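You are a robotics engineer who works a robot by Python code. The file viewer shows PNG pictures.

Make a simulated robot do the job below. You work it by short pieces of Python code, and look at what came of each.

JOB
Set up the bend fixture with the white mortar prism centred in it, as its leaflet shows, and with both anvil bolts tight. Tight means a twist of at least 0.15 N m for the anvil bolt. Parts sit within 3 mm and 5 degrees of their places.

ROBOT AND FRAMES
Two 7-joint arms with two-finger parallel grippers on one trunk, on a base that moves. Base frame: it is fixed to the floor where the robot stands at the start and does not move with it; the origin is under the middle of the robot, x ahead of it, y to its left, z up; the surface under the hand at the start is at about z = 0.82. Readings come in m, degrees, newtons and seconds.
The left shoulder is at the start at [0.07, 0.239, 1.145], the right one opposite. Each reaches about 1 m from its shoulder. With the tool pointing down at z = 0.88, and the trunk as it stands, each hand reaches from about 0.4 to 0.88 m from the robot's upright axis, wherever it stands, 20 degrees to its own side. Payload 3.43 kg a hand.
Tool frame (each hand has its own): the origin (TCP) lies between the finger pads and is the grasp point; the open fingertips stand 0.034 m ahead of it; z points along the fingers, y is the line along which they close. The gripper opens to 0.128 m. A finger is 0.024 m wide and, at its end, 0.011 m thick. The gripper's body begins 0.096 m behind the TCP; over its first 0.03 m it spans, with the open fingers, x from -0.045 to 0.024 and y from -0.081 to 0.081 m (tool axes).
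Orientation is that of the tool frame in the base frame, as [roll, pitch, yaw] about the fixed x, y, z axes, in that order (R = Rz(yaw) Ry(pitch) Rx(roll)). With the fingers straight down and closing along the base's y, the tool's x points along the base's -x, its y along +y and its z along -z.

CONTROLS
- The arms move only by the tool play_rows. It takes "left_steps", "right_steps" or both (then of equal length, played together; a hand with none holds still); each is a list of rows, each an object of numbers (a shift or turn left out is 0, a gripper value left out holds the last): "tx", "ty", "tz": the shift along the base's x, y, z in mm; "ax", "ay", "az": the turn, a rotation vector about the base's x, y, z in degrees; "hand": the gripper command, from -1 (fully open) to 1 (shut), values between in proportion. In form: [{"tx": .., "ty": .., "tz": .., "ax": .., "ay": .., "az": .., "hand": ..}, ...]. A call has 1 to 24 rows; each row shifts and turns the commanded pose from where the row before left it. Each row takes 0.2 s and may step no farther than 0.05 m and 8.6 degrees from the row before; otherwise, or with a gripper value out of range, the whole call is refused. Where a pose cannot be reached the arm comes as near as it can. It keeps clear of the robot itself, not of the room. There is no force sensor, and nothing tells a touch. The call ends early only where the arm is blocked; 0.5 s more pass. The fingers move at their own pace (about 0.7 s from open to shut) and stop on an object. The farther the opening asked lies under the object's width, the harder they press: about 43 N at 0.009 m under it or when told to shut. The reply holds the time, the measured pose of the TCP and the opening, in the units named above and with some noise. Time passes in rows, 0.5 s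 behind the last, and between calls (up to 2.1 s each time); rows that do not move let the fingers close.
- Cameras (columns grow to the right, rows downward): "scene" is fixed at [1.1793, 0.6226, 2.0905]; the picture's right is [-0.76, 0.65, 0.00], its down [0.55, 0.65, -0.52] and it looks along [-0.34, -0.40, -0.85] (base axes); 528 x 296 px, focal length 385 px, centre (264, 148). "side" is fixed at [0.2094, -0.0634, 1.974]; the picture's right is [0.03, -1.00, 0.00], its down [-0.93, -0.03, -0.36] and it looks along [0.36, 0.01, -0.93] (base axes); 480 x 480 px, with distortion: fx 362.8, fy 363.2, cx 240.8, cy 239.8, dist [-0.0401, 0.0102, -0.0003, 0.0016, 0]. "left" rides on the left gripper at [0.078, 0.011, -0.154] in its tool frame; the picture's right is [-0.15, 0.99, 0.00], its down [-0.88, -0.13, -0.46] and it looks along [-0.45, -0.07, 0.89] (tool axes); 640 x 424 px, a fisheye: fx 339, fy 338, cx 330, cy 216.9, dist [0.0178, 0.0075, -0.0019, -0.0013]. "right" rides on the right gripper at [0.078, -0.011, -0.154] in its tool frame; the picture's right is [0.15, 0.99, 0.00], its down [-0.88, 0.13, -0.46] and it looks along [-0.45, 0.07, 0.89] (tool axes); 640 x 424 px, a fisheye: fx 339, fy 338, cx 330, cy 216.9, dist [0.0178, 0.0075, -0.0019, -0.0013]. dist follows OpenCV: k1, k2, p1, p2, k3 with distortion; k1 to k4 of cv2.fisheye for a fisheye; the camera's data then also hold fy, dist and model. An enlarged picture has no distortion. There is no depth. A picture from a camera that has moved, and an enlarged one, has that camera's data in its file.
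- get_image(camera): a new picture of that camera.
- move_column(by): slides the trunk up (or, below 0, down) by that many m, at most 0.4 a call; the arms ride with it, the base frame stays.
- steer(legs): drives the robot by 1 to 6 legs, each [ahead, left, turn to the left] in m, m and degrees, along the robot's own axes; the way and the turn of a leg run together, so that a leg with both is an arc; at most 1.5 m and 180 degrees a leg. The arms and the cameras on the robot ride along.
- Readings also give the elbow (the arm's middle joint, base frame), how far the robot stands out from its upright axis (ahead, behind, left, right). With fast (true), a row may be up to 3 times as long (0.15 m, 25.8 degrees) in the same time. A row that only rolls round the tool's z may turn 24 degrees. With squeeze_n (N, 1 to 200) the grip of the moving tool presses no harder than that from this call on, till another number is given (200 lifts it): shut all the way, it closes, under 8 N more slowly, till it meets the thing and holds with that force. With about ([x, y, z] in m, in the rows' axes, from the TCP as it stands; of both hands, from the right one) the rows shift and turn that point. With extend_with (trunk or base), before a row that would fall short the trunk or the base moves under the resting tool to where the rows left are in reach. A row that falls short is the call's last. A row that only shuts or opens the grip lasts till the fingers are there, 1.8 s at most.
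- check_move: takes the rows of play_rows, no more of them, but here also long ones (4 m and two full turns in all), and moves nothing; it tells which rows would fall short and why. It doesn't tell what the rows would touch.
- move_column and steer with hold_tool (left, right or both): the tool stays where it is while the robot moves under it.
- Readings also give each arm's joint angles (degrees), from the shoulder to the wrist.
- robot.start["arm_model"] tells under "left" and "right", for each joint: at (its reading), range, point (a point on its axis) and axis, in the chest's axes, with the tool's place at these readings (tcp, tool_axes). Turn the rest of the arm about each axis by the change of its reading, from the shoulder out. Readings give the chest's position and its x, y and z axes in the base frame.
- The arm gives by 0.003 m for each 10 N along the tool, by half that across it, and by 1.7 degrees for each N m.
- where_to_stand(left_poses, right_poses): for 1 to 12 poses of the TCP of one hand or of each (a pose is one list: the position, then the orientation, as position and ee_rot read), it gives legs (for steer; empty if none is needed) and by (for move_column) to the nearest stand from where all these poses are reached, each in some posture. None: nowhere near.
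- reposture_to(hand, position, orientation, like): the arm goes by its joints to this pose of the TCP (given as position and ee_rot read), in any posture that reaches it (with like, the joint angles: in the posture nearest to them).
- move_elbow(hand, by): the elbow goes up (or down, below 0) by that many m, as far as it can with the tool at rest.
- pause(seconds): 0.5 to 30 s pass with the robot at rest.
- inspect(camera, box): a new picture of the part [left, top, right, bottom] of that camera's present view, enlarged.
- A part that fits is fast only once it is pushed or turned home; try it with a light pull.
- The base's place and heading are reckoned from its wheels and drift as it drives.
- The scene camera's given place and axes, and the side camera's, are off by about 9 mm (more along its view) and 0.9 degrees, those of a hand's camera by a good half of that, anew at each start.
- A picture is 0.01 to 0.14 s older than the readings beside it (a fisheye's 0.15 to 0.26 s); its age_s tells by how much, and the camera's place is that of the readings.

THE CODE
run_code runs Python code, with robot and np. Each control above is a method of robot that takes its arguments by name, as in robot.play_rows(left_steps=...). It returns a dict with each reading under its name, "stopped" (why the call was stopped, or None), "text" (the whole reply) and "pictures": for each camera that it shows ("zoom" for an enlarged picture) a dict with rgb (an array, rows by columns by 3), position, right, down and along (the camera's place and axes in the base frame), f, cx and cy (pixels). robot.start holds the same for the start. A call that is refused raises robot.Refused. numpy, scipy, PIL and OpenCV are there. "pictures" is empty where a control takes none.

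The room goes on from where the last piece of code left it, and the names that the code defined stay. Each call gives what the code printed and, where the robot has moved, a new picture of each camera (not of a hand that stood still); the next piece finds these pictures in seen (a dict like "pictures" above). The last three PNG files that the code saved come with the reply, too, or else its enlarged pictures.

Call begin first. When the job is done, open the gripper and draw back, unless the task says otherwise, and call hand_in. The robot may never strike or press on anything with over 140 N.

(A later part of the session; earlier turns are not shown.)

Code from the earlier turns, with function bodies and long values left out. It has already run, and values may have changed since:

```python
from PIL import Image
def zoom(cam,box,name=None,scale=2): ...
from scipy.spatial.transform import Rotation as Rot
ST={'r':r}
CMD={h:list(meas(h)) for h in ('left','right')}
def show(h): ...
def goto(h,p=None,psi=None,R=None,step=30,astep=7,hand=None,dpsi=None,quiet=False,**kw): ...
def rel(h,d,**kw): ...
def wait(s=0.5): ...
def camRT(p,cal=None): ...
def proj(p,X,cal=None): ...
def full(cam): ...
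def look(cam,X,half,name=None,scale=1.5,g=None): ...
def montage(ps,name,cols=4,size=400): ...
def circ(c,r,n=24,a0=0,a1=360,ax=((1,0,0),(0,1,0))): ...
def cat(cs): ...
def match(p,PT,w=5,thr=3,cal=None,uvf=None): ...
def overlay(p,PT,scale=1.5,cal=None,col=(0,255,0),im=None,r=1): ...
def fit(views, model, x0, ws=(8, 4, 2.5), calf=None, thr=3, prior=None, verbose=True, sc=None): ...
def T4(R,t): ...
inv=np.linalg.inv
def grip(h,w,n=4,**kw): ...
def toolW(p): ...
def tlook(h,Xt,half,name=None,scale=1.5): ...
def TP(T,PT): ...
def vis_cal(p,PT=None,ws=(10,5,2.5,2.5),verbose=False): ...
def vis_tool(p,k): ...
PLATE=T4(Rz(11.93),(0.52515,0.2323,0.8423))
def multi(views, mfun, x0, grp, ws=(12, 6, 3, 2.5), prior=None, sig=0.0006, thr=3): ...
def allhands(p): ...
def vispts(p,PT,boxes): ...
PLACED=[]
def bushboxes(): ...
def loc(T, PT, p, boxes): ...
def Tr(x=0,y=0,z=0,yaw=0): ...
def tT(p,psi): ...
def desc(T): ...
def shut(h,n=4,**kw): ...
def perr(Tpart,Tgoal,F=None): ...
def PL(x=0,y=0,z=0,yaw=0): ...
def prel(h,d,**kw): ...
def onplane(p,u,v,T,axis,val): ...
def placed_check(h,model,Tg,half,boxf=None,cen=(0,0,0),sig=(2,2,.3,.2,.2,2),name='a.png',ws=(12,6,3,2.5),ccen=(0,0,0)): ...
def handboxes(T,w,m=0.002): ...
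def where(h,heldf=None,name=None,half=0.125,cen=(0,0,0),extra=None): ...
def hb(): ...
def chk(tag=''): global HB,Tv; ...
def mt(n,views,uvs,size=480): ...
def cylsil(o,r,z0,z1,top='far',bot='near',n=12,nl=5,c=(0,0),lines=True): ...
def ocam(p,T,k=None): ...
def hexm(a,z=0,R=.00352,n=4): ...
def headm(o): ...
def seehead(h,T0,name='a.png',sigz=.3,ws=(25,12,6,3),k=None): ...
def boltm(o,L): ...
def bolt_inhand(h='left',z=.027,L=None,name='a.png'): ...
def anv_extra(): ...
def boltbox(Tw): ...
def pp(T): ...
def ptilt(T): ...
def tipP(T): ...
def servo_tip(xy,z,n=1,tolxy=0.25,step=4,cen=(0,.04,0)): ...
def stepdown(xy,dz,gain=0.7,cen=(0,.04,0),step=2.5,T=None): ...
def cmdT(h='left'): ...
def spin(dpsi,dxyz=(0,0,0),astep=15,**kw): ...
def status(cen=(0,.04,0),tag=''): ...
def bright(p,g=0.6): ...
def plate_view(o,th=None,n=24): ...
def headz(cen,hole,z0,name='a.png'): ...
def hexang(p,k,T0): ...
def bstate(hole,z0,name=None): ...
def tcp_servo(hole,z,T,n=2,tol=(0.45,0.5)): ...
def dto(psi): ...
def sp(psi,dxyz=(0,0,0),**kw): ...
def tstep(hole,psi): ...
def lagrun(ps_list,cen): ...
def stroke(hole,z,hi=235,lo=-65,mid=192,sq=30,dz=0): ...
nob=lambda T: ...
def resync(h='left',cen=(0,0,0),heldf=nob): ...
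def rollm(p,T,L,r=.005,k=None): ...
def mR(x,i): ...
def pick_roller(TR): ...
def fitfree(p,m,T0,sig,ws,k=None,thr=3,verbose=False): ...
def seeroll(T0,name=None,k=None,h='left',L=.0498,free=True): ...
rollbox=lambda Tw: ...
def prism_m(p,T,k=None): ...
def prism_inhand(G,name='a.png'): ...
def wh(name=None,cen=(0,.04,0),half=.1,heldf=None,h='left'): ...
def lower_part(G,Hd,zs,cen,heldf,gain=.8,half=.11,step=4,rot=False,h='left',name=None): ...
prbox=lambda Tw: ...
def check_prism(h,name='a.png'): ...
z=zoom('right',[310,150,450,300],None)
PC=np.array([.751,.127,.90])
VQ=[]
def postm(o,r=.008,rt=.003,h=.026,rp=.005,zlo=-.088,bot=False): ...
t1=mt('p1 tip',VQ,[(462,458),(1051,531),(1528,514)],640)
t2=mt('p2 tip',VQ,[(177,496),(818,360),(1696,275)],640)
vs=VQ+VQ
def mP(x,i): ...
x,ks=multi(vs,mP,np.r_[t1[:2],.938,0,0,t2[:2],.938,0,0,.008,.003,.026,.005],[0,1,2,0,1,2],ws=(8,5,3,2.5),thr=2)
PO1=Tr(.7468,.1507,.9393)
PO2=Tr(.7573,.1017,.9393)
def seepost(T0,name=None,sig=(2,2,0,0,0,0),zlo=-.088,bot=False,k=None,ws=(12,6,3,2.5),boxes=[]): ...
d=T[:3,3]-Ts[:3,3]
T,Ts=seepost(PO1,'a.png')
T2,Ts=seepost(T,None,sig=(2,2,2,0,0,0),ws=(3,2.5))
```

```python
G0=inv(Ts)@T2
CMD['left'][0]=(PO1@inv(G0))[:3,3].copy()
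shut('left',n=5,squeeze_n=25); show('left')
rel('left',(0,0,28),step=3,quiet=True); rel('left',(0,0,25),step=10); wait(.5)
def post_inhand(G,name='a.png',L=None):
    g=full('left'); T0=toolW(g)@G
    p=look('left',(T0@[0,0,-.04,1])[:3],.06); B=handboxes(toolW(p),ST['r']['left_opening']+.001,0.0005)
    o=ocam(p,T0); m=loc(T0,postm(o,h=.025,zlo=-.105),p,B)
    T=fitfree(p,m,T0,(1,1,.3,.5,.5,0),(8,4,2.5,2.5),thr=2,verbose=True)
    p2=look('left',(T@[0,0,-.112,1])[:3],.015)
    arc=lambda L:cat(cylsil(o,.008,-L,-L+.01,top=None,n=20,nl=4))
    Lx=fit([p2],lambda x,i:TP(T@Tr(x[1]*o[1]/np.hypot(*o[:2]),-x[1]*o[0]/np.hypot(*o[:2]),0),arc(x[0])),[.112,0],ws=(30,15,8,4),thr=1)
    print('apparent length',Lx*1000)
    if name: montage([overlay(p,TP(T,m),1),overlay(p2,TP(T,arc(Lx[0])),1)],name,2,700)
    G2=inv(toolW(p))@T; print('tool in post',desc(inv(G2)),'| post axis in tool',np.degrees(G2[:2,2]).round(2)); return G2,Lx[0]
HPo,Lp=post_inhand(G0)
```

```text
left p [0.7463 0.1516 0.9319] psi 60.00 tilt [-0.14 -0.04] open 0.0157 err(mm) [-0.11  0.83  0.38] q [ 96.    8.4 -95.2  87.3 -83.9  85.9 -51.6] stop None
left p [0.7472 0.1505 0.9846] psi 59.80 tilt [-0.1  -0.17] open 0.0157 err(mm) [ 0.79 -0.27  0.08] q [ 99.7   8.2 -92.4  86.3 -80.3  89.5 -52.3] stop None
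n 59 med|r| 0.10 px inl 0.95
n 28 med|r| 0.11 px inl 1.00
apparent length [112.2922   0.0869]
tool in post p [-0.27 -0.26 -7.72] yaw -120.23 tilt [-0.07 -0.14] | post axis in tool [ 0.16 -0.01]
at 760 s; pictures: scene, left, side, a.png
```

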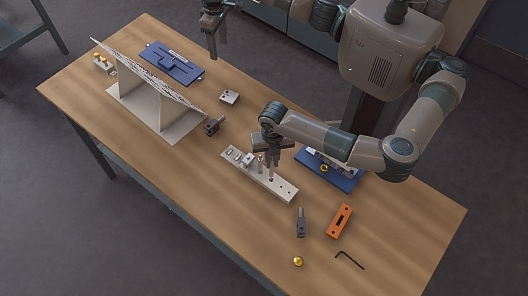

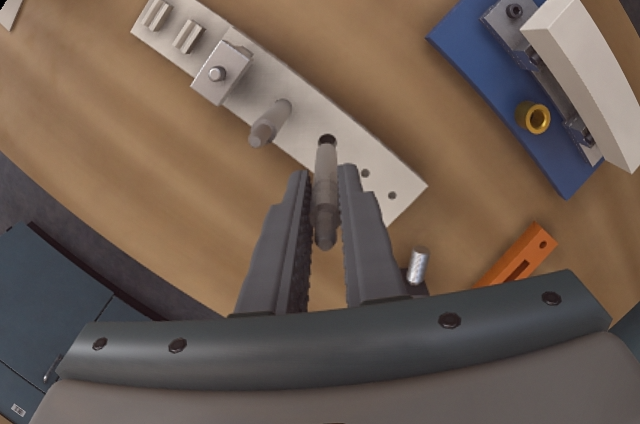

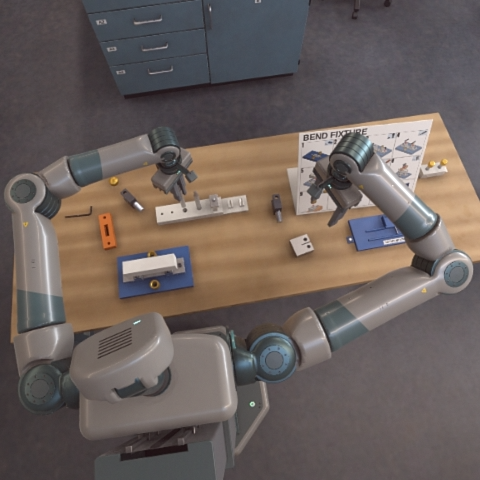

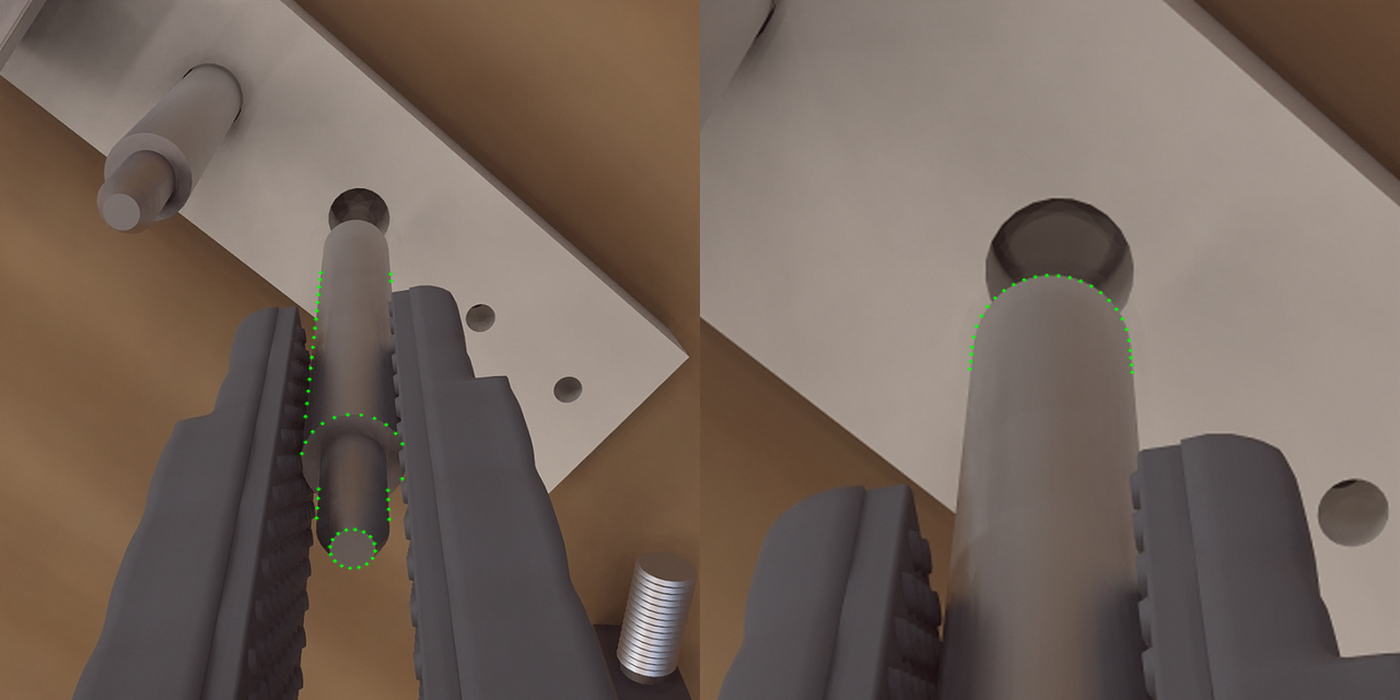

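```python
postbox=lambda Tw:[(Tw@HPo,(-.009,-.009,-.116),(.009,.009,.026))]
def post_state(bx,name=None):
    wait(.5); T,s_=wh(name,cen=(bx*.0006,0,0),half=.125,heldf=postbox); Tq=inv(PLATE)@T@HPo
    b=(Tq@[0,0,-.1123,1])[:3]*1000; tl=np.degrees(Tq[:2,2])
    print('bottom',b.round(2),'shoulder',(Tq[:3,3]*1000).round(2),'lean',tl.round(2),'cmd-vis',(pp(cmdT())-pp(T)).round(1),s_); return b,tl,T
def post_step(bx,dz,st,gain=.7,lean=False,step=3):
    b,tl,T=st; d=np.r_[(np.array([bx,0])-b[:2])*gain,-dz]
    if lean:
        rv=PLATE[:3,:3]@np.array([tl[1],-tl[0],0]); dR=Rot.from_rotvec(rv,degrees=True).as_matrix()
        arm=T[:3,:3]@(HPo@[0,0,-.1123,1])[:3]
        goto('left',CMD['left'][0]+PLATE[:3,:3]@d/1000+arm-dR@arm,R=dR@CMD['left'][1],step=step,quiet=True)
    else: prel('left',d,step=step)
    return post_state(bx)
goto('left',(None,None,1.06),step=15,quiet=True)
X=PL(-50,0,22+112.3-7.7+18)[:3,3]
goto('left',np.r_[X[:2],1.06],psi=12,step=25); goto('left',X,step=12)
HPo,Lp=post_inhand(HPo,None)
st=post_state(-50,'a.png')
st=post_step(-50,st[0][2]-30,st,gain=1,lean=True)
```

```text
left p [0.4766 0.2225 1.0621] psi 11.80 tilt [-0.18 -0.14] open 0.0157 err(mm) [0.37 0.54 2.1 ] q [107.4  23.6 -77.2 135.5 -64.7  91.7 -64. ] stop None
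left p [0.4772 0.2209 0.9881] psi 11.70 tilt [-0.25 -0.26] open 0.0157 err(mm) [ 0.97 -1.06  1.2 ] q [100.3  22.8 -84.7 140.2 -76.9  88.4 -60.6] stop None
n 58 med|r| 0.06 px inl 0.93
n 27 med|r| 0.14 px inl 0.96
apparent length [112.044   0.136]
tool in post p [-0.27 -0.29 -7.69] yaw -120.23 tilt [-0.06 -0.1 ] | post axis in tool [0.12 0.  ]
bottom [-49.79  -2.42  40.79] shoulder [-49.56  -2.13 153.09] lean [0.11 0.15] cmd-vis [-0.   2.1 -0.8] n 94 med|r| 0.05 px inl 1.00
bottom [-53.44  -0.99  29.81] shoulder [-53.19  -0.79 142.11] lean [0.13 0.1 ] cmd-vis [ 3.2  2.9 -0.6] n 82 med|r| 0.08 px inl 0.94
at 769 s; pictures: scene, left, side, a.png
```

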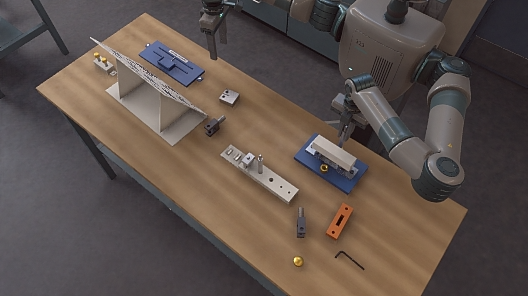

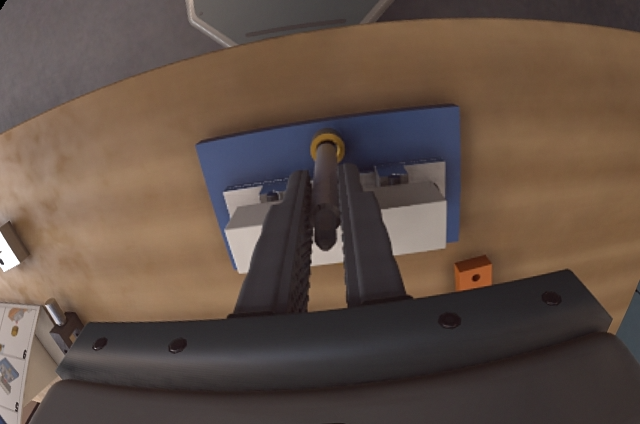

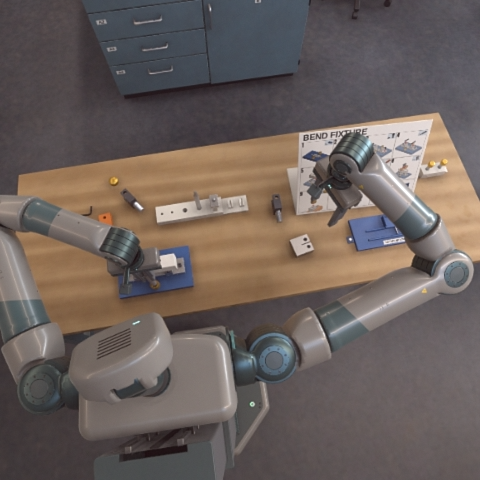

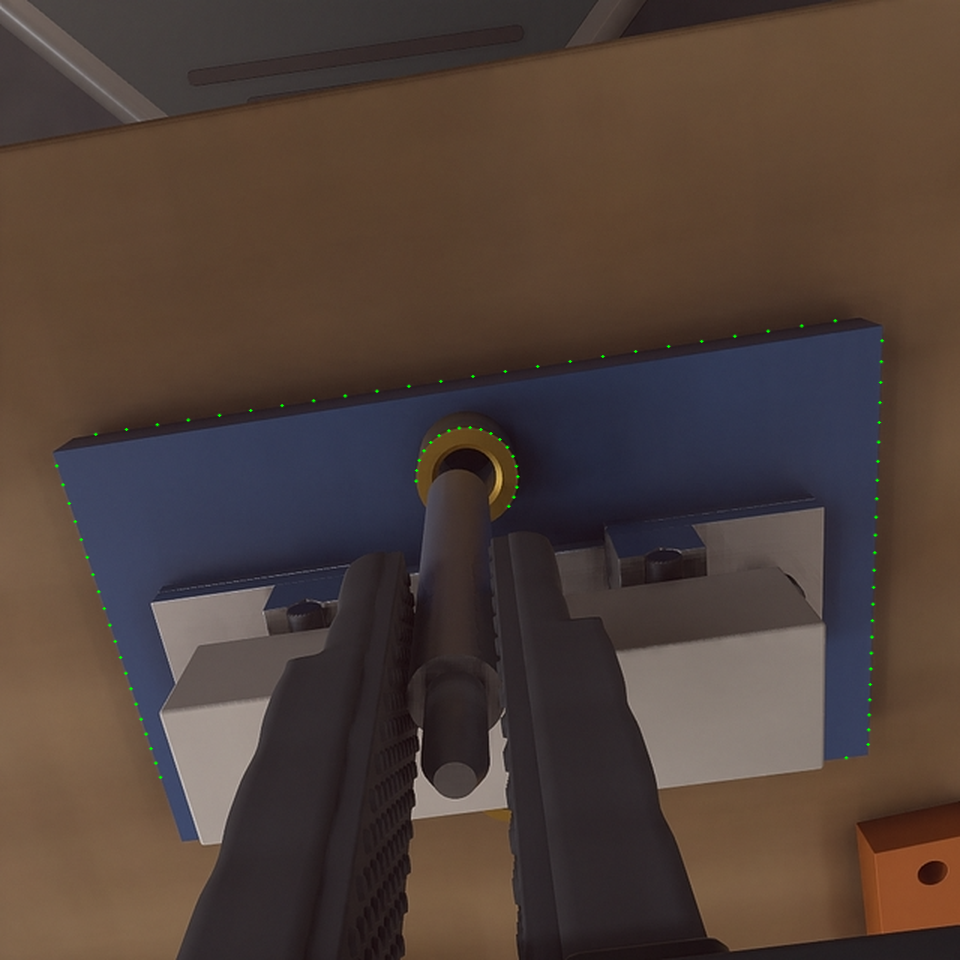

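```python
st=post_state(-50,'a.png'); p,k=ST['vp']; print('read-vis',pp(toolW(p))-pp(st[2]))
p2=look('left',PL(-50,0,22)[:3,3],.022); overlay(p2,TP(PLATE,cat([circ((-.05,0,.022),.014,40)])),1.5,k).save('b.png')
```

```text
bottom [-50.16  -1.36  29.71] shoulder [-49.91  -1.1  142.01] lean [0.13 0.13] cmd-vis [-0.1  3.2 -0.5] n 93 med|r| 0.06 px inl 1.00
read-vis [0.8563 0.5478 0.0639]
at 770 s; pictures: scene, side, a.png, b.png
```

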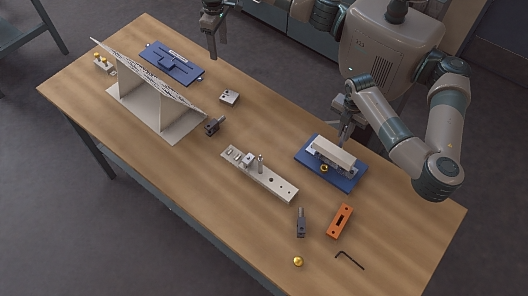

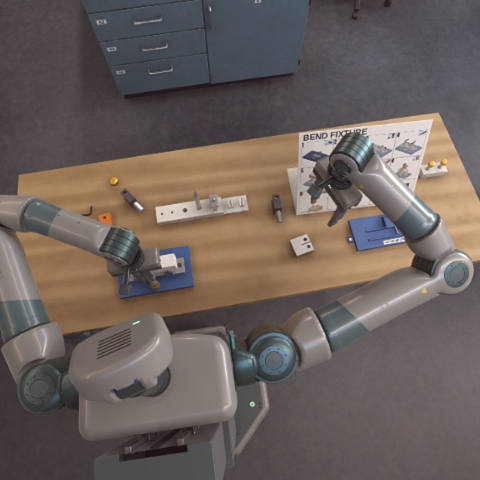

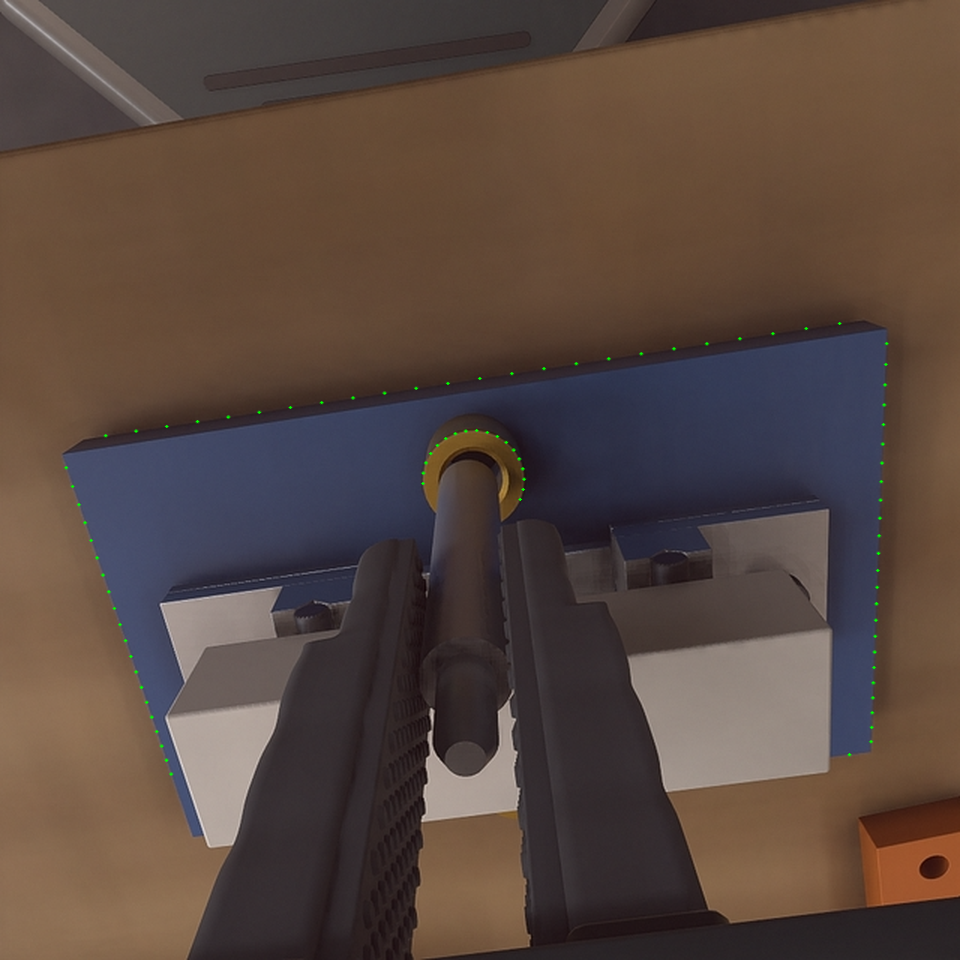

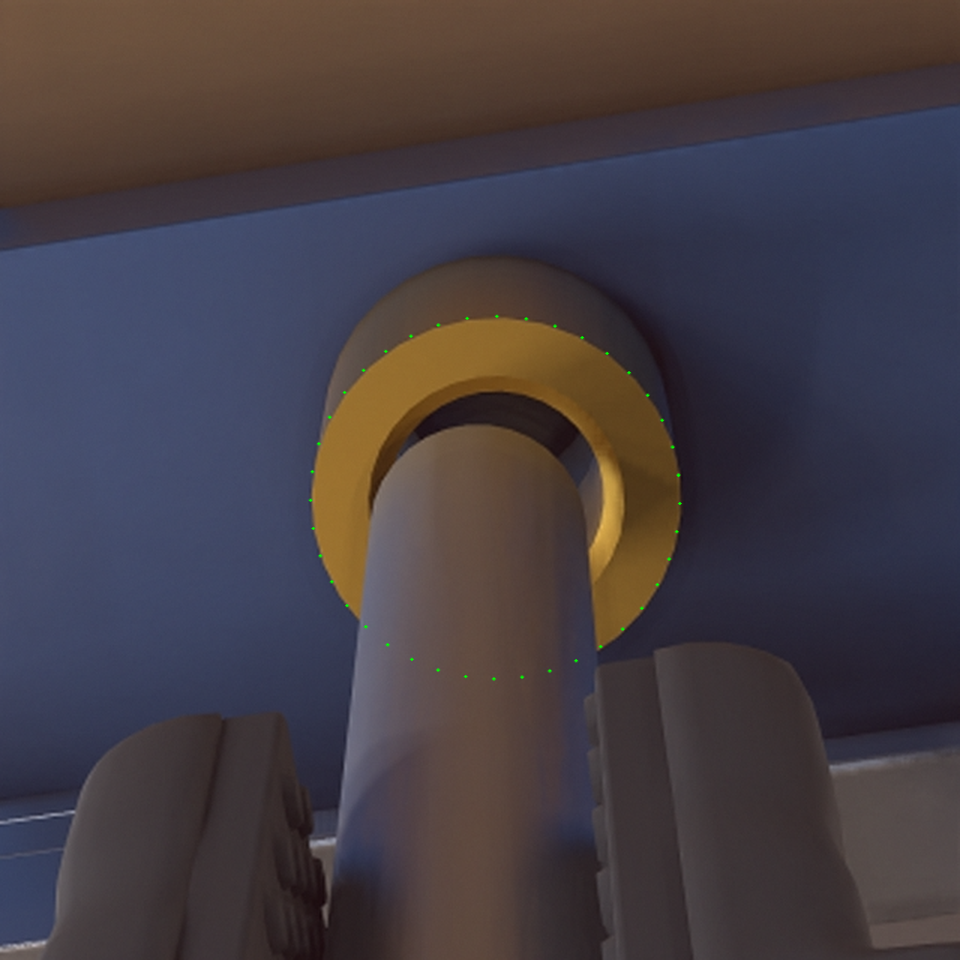

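```python
def score(p,m,k):
    q,n,ok=match(p,m,2.5,3,k); r=((proj(p,m[0],k)-q)*n).sum(1); return (ok&(abs(r)<0.6)).sum()
def where(h,heldf=None,name=None,half=0.125,cen=(0,0,0),extra=None):
    p=look(h,(PLATE@np.r_[cen,1])[:3],half); Tw=toolW(p)
    B=allhands(p)+PLACED+bushboxes()+(heldf(Tw) if heldf else [])
    m=vispts(p,TP(PLATE,plate_view(camRT(p)[1])),B)
    if extra is not None: m=cat([m,vispts(p,extra,allhands(p)+(heldf(Tw) if heldf else []))])
    c_=[vis_cal(p,m,ws=w) for w in((10,5,2.5,2.5),(5,3.5,2.5,2.5),(3.5,2.5,2.5,2.5))]; sc=[score(p,m,k) for k in c_]
    k=c_[int(np.argmax(sc))]; print('fit %d/%d'%(max(sc),len(m[0])))
    T=vis_tool(p,k); ST['vp']=(p,k)
    if name: overlay(p,m,1.5,k).save(name)
    return T
for dz in (3,2.5,3,4): st=post_step(-50,dz,st,gain=.7)
p2=look('left',PL(-50,0,22)[:3,3],.022,'b.png')
```

```text
bottom [-50.27  -0.15  27.03] shoulder [-49.98   0.07 139.33] lean [0.14 0.11] cmd-vis [ 0.1  3.  -0.8] fit 82/82
bottom [-49.99   0.31  24.4 ] shoulder [-49.73   0.55 136.7 ] lean [0.13 0.13] cmd-vis [ 0.   2.6 -0.7] fit 82/82
bottom [-49.44   0.19  22.12] shoulder [-49.16   0.45 134.42] lean [0.14 0.13] cmd-vis [-0.6  2.5 -1.4] fit 82/82
bottom [-49.89  -0.19  17.41] shoulder [-49.38  -0.11 129.71] lean [0.26 0.04] cmd-vis [-0.7  2.9 -0.7] fit 82/82
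at 774 s; pictures: scene, left, side, b.png
```

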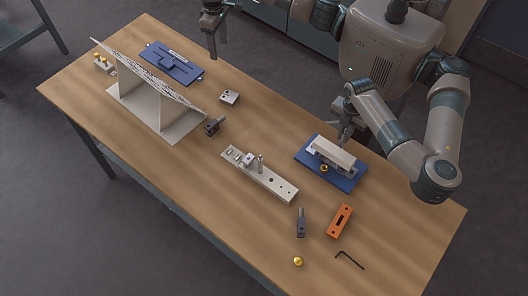

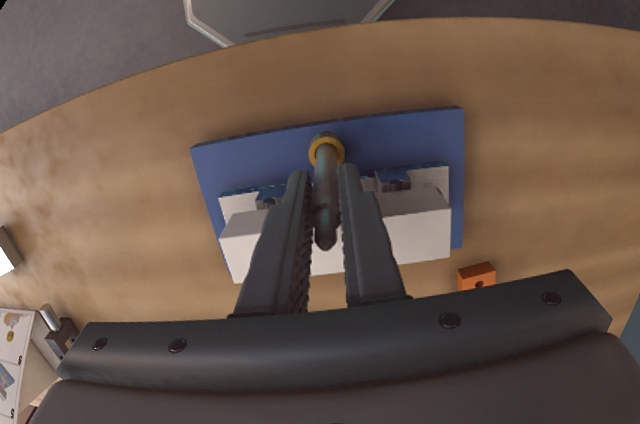

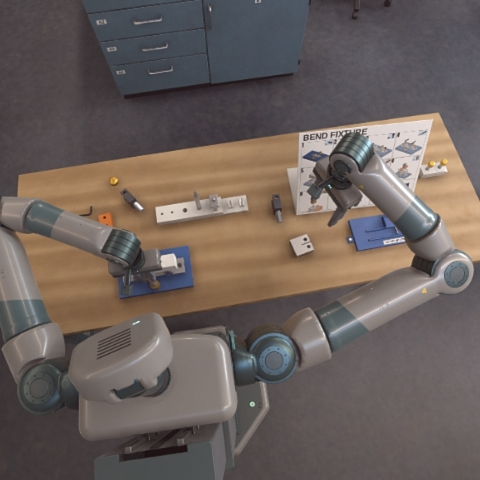

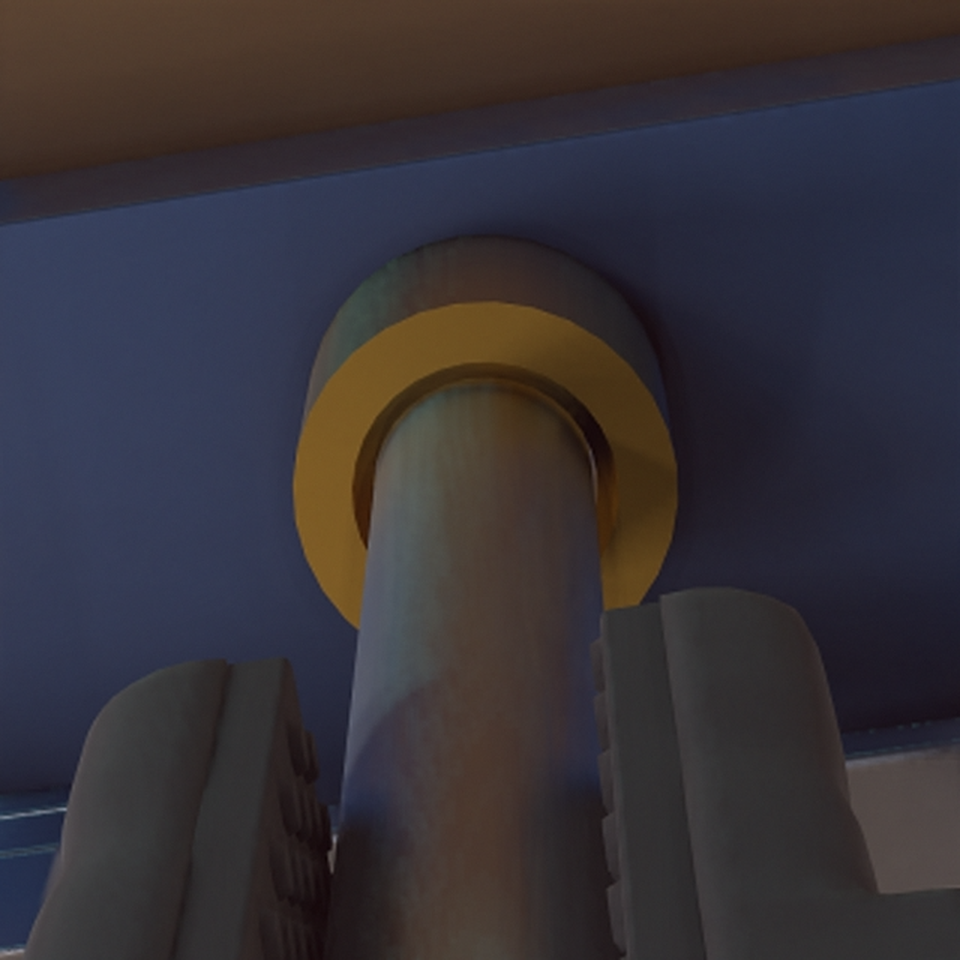

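```python
def sink(bx,st,maxn=14,press=2.5):
    for i in range(maxn):
        z0=st[0][2]; dz=4 if z0>7 else 2
        st=post_step(bx,dz,st,gain=.3,step=2)
        if z0-st[0][2]<0.4*dz: break
    return st
st=sink(-50,st)
p2=tlook('left',(0,0,0),.04,'b.png')
```

```text
bottom [-50.15  -0.25  13.6 ] shoulder [-49.79  -0.06 125.9 ] lean [0.19 0.1 ] cmd-vis [-0.4  2.9 -0.9] fit 82/82
bottom [-50.18  -0.26   9.83] shoulder [-49.88  -0.07 122.13] lean [0.15 0.1 ] cmd-vis [-0.2  3.  -1.1] fit 81/81
bottom [-49.94   0.28   5.29] shoulder [-50.06   0.36 117.59] lean [-0.06  0.04] cmd-vis [-0.   2.6 -0.6] fit 79/79
bottom [-49.93   0.27   4.11] shoulder [-49.92  -0.01 116.41] lean [ 0.   -0.14] cmd-vis [-0.2  2.9 -1.4] fit 78/78
bottom [-49.96   0.27   1.83] shoulder [-50.27   0.26 114.13] lean [-0.16 -0.01] cmd-vis [ 0.1  2.6 -1.1] fit 78/78
bottom [-49.89   0.28  -0.69] shoulder [-50.08  -0.02 111.6 ] lean [-0.1  -0.15] cmd-vis [-0.1  2.8 -0.6] fit 78/78
bottom [-50.1   -0.15  -1.94] shoulder [-50.4   -0.72 110.35] lean [-0.15 -0.29] cmd-vis [ 0.2  3.3 -1.4] fit 78/78
bottom [-50.12   0.2   -4.22] shoulder [-50.48  -0.14 108.08] lean [-0.18 -0.18] cmd-vis [ 0.3  2.8 -1.1] fit 78/78
bottom [-49.89   0.21  -6.8 ] shoulder [-50.09  -0.22 105.5 ] lean [-0.1  -0.22] cmd-vis [-0.   2.8 -0.5] fit 77/77
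bottom [-49.92   0.24  -8.08] shoulder [-50.16   0.01 104.22] lean [-0.13 -0.12] cmd-vis [ 0.   2.6 -1.2] fit 76/76
bottom [-49.84   0.2  -10.58] shoulder [-49.93  -0.16 101.71] lean [-0.05 -0.19] cmd-vis [-0.2  2.7 -0.7] fit 76/76
bottom [-49.87   0.24 -12.31] shoulder [-50.19   0.15  99.99] lean [-0.16 -0.05] cmd-vis [-0.   2.3 -1. ] fit 76/76
bottom [-49.8    0.22 -12.37] shoulder [-50.05  -0.07  99.93] lean [-0.13 -0.15] cmd-vis [-0.2  2.4 -2.9] fit 76/76
at 790 s; pictures: scene, left, side, b.png
```

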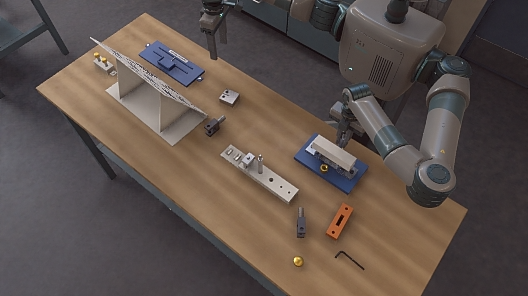

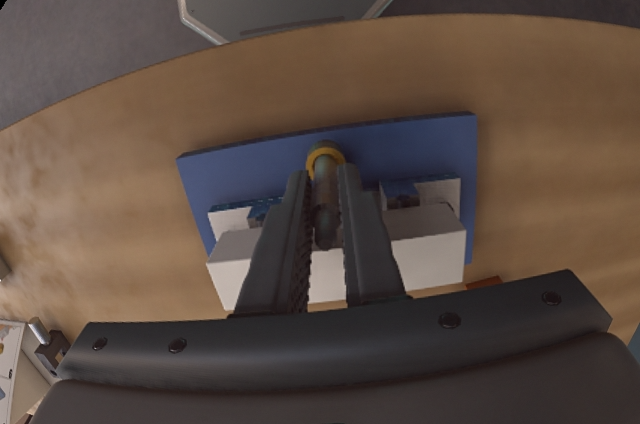

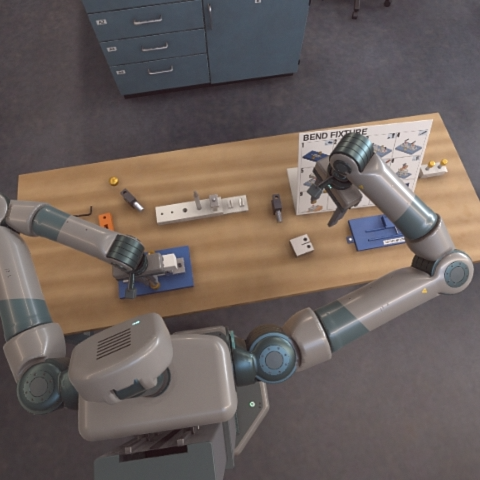

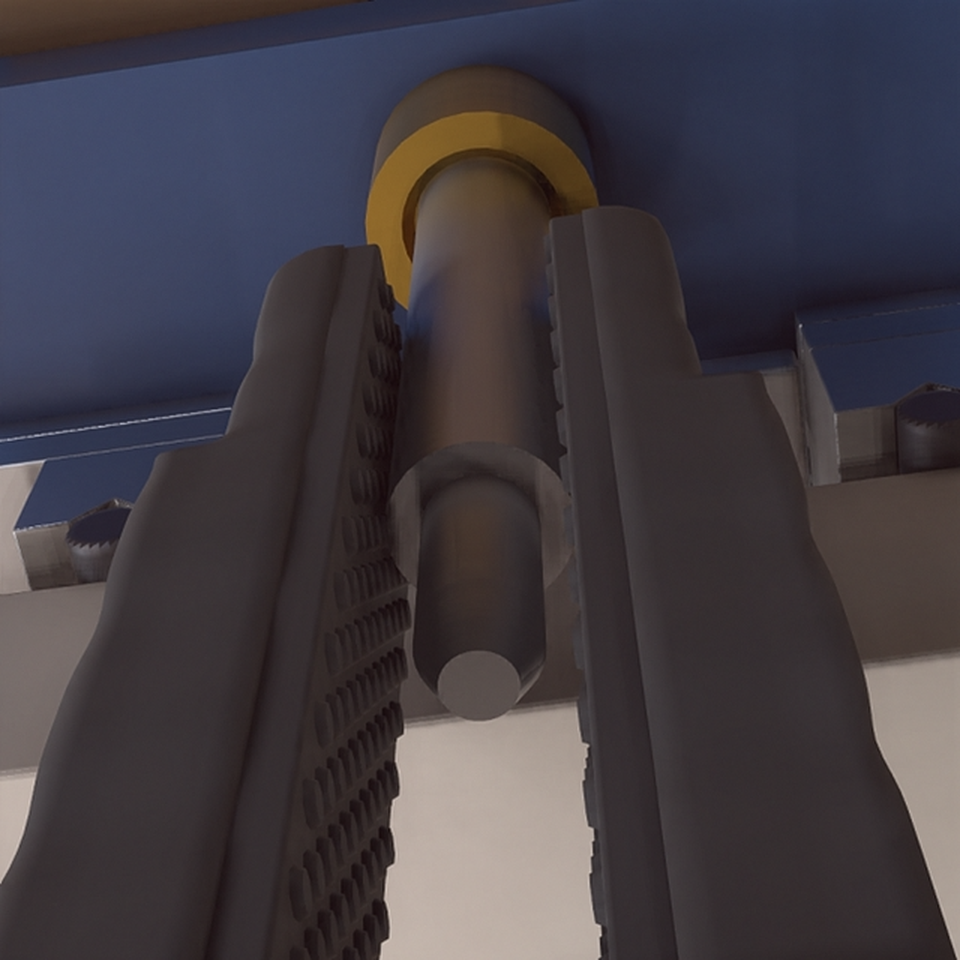

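```python
st=post_step(-50,2,st,gain=0,step=1); prel('left',(0,0,3.3),step=2); st=post_state(-50)
grip('left',0.032); rel('left',(0,0,80),step=12); wait(.5)
PLACED.append((PL(-50,0,100),(-.009,-.009,-.1),(.009,.009,.026)))
T,s_=wh(cen=(-.03,0,0),half=.125,heldf=nob); k=ST['vp'][1]; CMD['left'][0]=T[:3,3].copy()
Tq,_=seepost(PL(-50,0,100),'b.png',sig=(2,2,2,1,1,0),zlo=-.075,k=k,ws=(8,4,2.5)); print(perr(Tq,PL(-50,0,100)))
goto('left',(None,None,1.04),quiet=True)
goto('left',(.7573,.1017,1.03),psi=60); goto('left',(None,None,.975),step=12); wait(.5)
T,Ts=seepost(PO2); print(desc(inv(T)@Ts))
d=T[:3,3]-Ts[:3,3]; goto('left',np.r_[CMD['left'][0][:2]+d[:2],.9323],step=10); wait(.5)
T,Ts=seepost(PO2,'a.png'); print(desc(inv(T)@Ts))
T2,Ts=seepost(T,None,sig=(2,2,2,0,0,0),ws=(3,2.5)); print(desc(inv(T2)@Ts))
```

```text
bottom [-49.77   0.25 -12.4 ] shoulder [-49.92  -0.15  99.9 ] lean [-0.08 -0.2 ] cmd-vis [-0.3  2.5 -4.9] fit 76/76
bottom [-49.76   0.18 -12.3 ] shoulder [-49.77  -0.25 100.  ] lean [-0.   -0.22] cmd-vis [-0.5  2.6 -1.7] fit 76/76
left p [0.4754 0.2241 1.0154] psi 11.70 tilt [-0.26  0.25] open 0.0316 err(mm) [ 0.29 -0.15  2.49] q [102.4  23.1 -81.7 139.3 -72.5  90.  -61.3] stop None
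n 74 med|r| 0.09 px inl 0.97
(array([0.1902, 0.147 , 0.1822]), array([ 0.0029, -0.0125,  0.    ]))
left p [0.7559 0.1028 1.0264] psi 59.90 tilt [-0.24 -0.21] open 0.0316 err(mm) [-1.4  1.1 -3.6] q [102.4   1.4 -89.5  77.8 -77.8  93.2 -53.4] stop None
left p [0.7558 0.1028 0.9723] psi 59.70 tilt [-0.24 -0.21] open 0.0316 err(mm) [-1.5  1.1 -2.7] q [ 98.3   1.8 -92.   79.9 -81.5  89.5 -52.3] stop None
n 66 med|r| 0.15 px inl 0.97
p [-0.23 -0.4  33.73] yaw -120.32 tilt [-0.1  -0.21]
left p [0.7572 0.1018 0.9316] psi 59.70 tilt [-0.24 -0.21] open 0.0316 err(mm) [-0.33 -0.3  -0.7 ] q [ 95.1   1.8 -94.   80.5 -84.3  86.8 -51.9] stop None
n 71 med|r| 0.20 px inl 0.92
p [ 0.46 -0.09 -8.67] yaw -120.21 tilt [-0.09 -0.13]
n 70 med|r| 0.14 px inl 0.93
p [ 0.53  0.   -8.85] yaw -120.21 tilt [-0.09 -0.13]
at 803 s; pictures: scene, left, side, b.png, a.png
```

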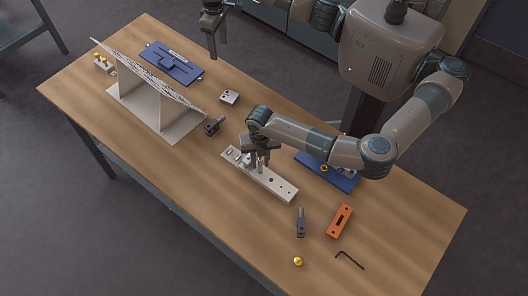

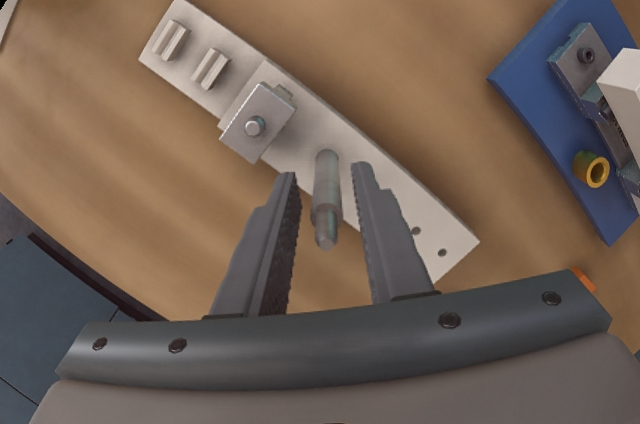

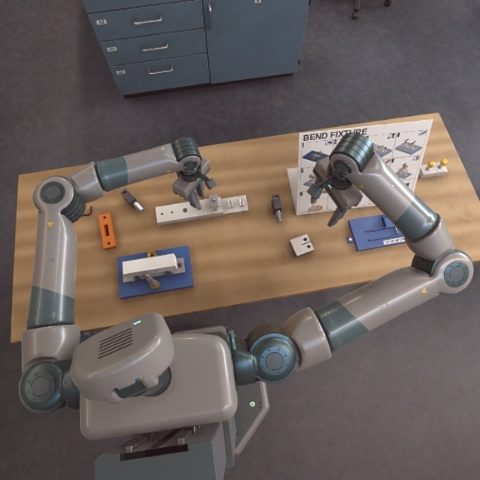

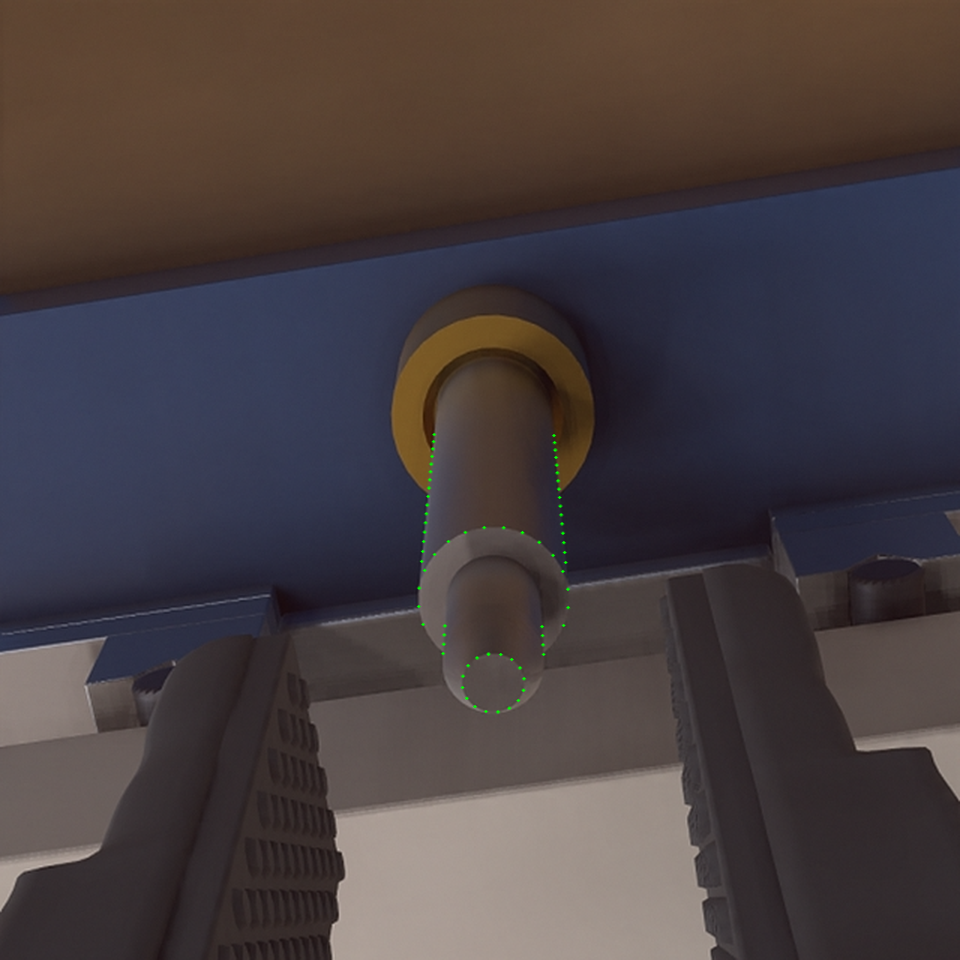

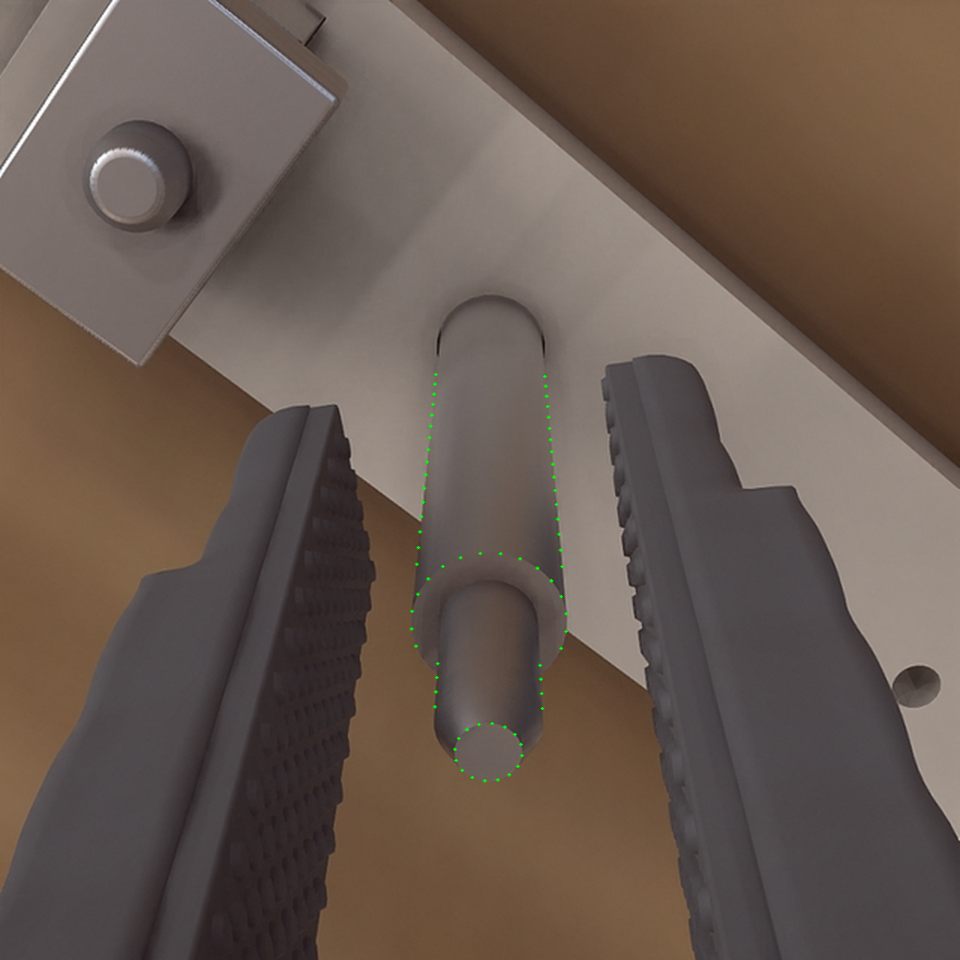

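```python
G0=inv(Ts)@T2
shut('left',n=5,squeeze_n=25); show('left')
rel('left',(0,0,28),step=3,quiet=True); rel('left',(0,0,25),step=10); wait(.5)
HPo,Lp=post_inhand(G0,None)
goto('left',(None,None,1.04),step=15,quiet=True)
X=PL(50,0,22+112.3-8.8+18)[:3,3]
goto('left',(0.66,0.2,1.04),dpsi=132,step=25,astep=8); goto('left',np.r_[X[:2],1.04],psi=192,step=20); goto('left',X,step=12); wait(.5)
HPo,Lp=post_inhand(HPo,None)
st=post_state(50)
st=post_step(50,st[0][2]-30,st,gain=1,lean=True); st=post_state(50,'a.png')
```

```text
left p [0.7573 0.1022 0.9315] psi 59.70 tilt [-0.24 -0.21] open 0.0155 err(mm) [-0.23  0.1  -0.8 ] q [ 95.1   1.8 -94.   80.4 -84.2  86.8 -52. ] stop None
left p [0.7563 0.1031 0.9836] psi 59.70 tilt [-0.05 -0.09] open 0.0155 err(mm) [-1.23  1.   -1.7 ] q [ 99.    1.8 -91.3  79.6 -81.1  90.4 -52.5] stop None
n 56 med|r| 0.10 px inl 0.93
n 28 med|r| 0.13 px inl 1.00
apparent length [112.0893   0.0527]
tool in post p [ 0.27  0.56 -8.83] yaw -120.21 tilt [-0.05 -0.17] | post axis in tool [ 0.17 -0.04]
left p [0.6601 0.202  1.0392] psi -168.40 tilt [-0.14  0.18] open 0.0155 err(mm) [ 0.1  2.  -0.8] q [ 115.2   17.6 -101.   105.   -67.5   81.4   84.9] stop None
left p [0.5742 0.2441 1.039 ] psi -168.50 tilt [-0.16  0.27] open 0.0155 err(mm) [ 0.13  1.46 -1.  ] q [ 118.7   26.2 -100.9  122.7  -66.9   78.7   93.2] stop None
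left p [0.5739 0.2435 0.9863] psi -168.50 tilt [-0.16  0.27] open 0.0155 err(mm) [-0.17  0.86  0.5 ] q [ 114.2   25.5 -104.1  125.2  -73.7   75.4   96.3] stop None
n 59 med|r| 0.10 px inl 0.95
n 28 med|r| 0.18 px inl 0.96
apparent length [112.5626   0.0111]
tool in post p [ 0.22  0.54 -8.84] yaw -120.21 tilt [-0.08 -0.19] | post axis in tool [ 0.2  -0.03]
bottom [49.93 -0.47 40.02] shoulder [ 50.53  -0.84 152.31] lean [ 0.31 -0.19] cmd-vis [0.1 0.9 0. ] fit 88/89
bottom [50.44  0.95 30.14] shoulder [ 49.86   0.65 142.44] lean [-0.3  -0.16] cmd-vis [ 0.2  0.2 -0.1] fit 86/87
bottom [50.46  0.91 30.21] shoulder [ 49.87   0.6  142.51] lean [-0.3  -0.15] cmd-vis [ 0.2  0.3 -0.2] fit 86/87
at 821 s; pictures: scene, left, side, a.png
```

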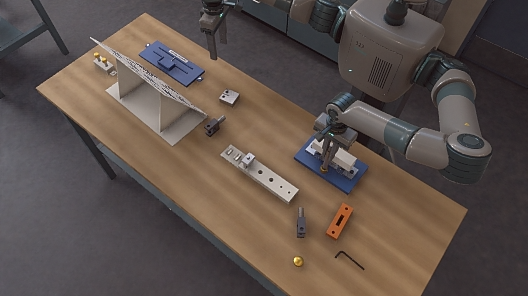

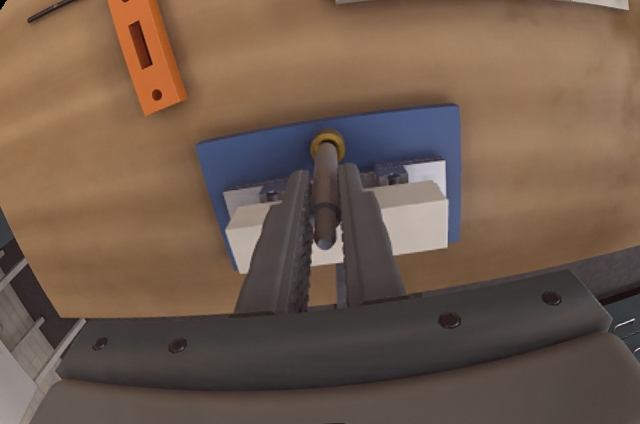

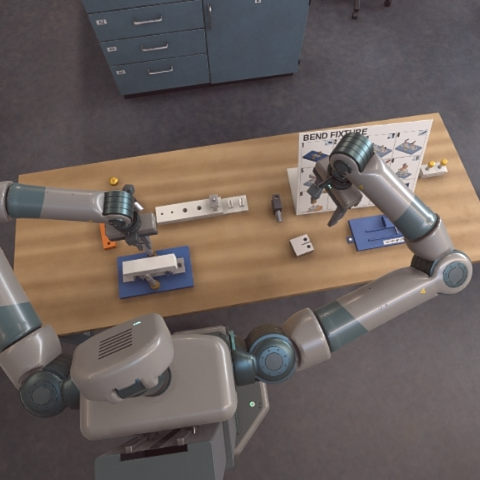

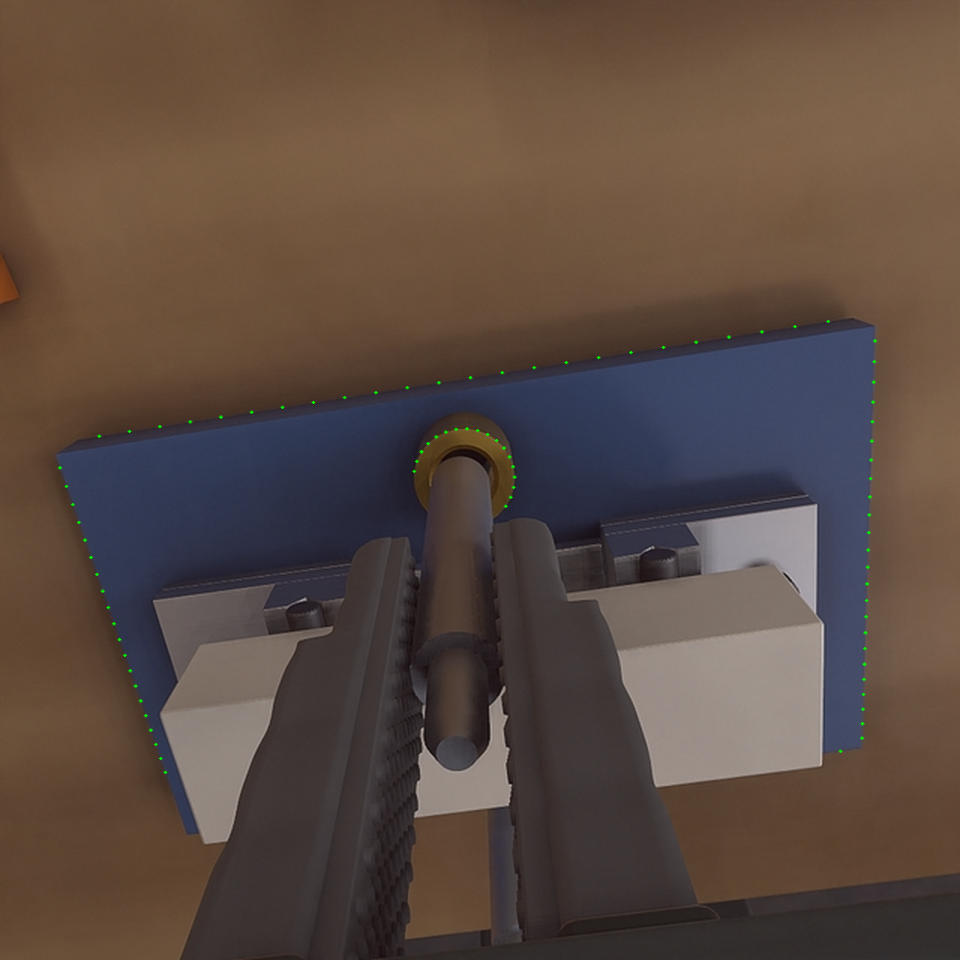

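```python
for dz in (3,2.5,3,4): st=post_step(50,dz,st,gain=.7)
```

```text
bottom [49.66 -0.49 26.39] shoulder [ 49.05  -0.8  138.69] lean [-0.31 -0.16] cmd-vis [0.7 1.  0.6] fit 81/82
bottom [50.28  0.76 24.01] shoulder [ 49.67   0.46 136.31] lean [-0.31 -0.16] cmd-vis [0.3 0.1 0.5] fit 81/82
bottom [49.95  0.17 20.64] shoulder [ 49.21   0.13 132.93] lean [-0.38 -0.02] cmd-vis [ 0.6 -0.1  0.9] fit 80/81
bottom [49.77  0.12 17.06] shoulder [ 48.85   0.31 129.36] lean [-0.47  0.1 ] cmd-vis [ 0.9 -0.4  0.5] fit 80/81
at 825 s; pictures: scene, left, side, 1990_zoom.png, 1994_zoom.png, 1998_zoom.png
```

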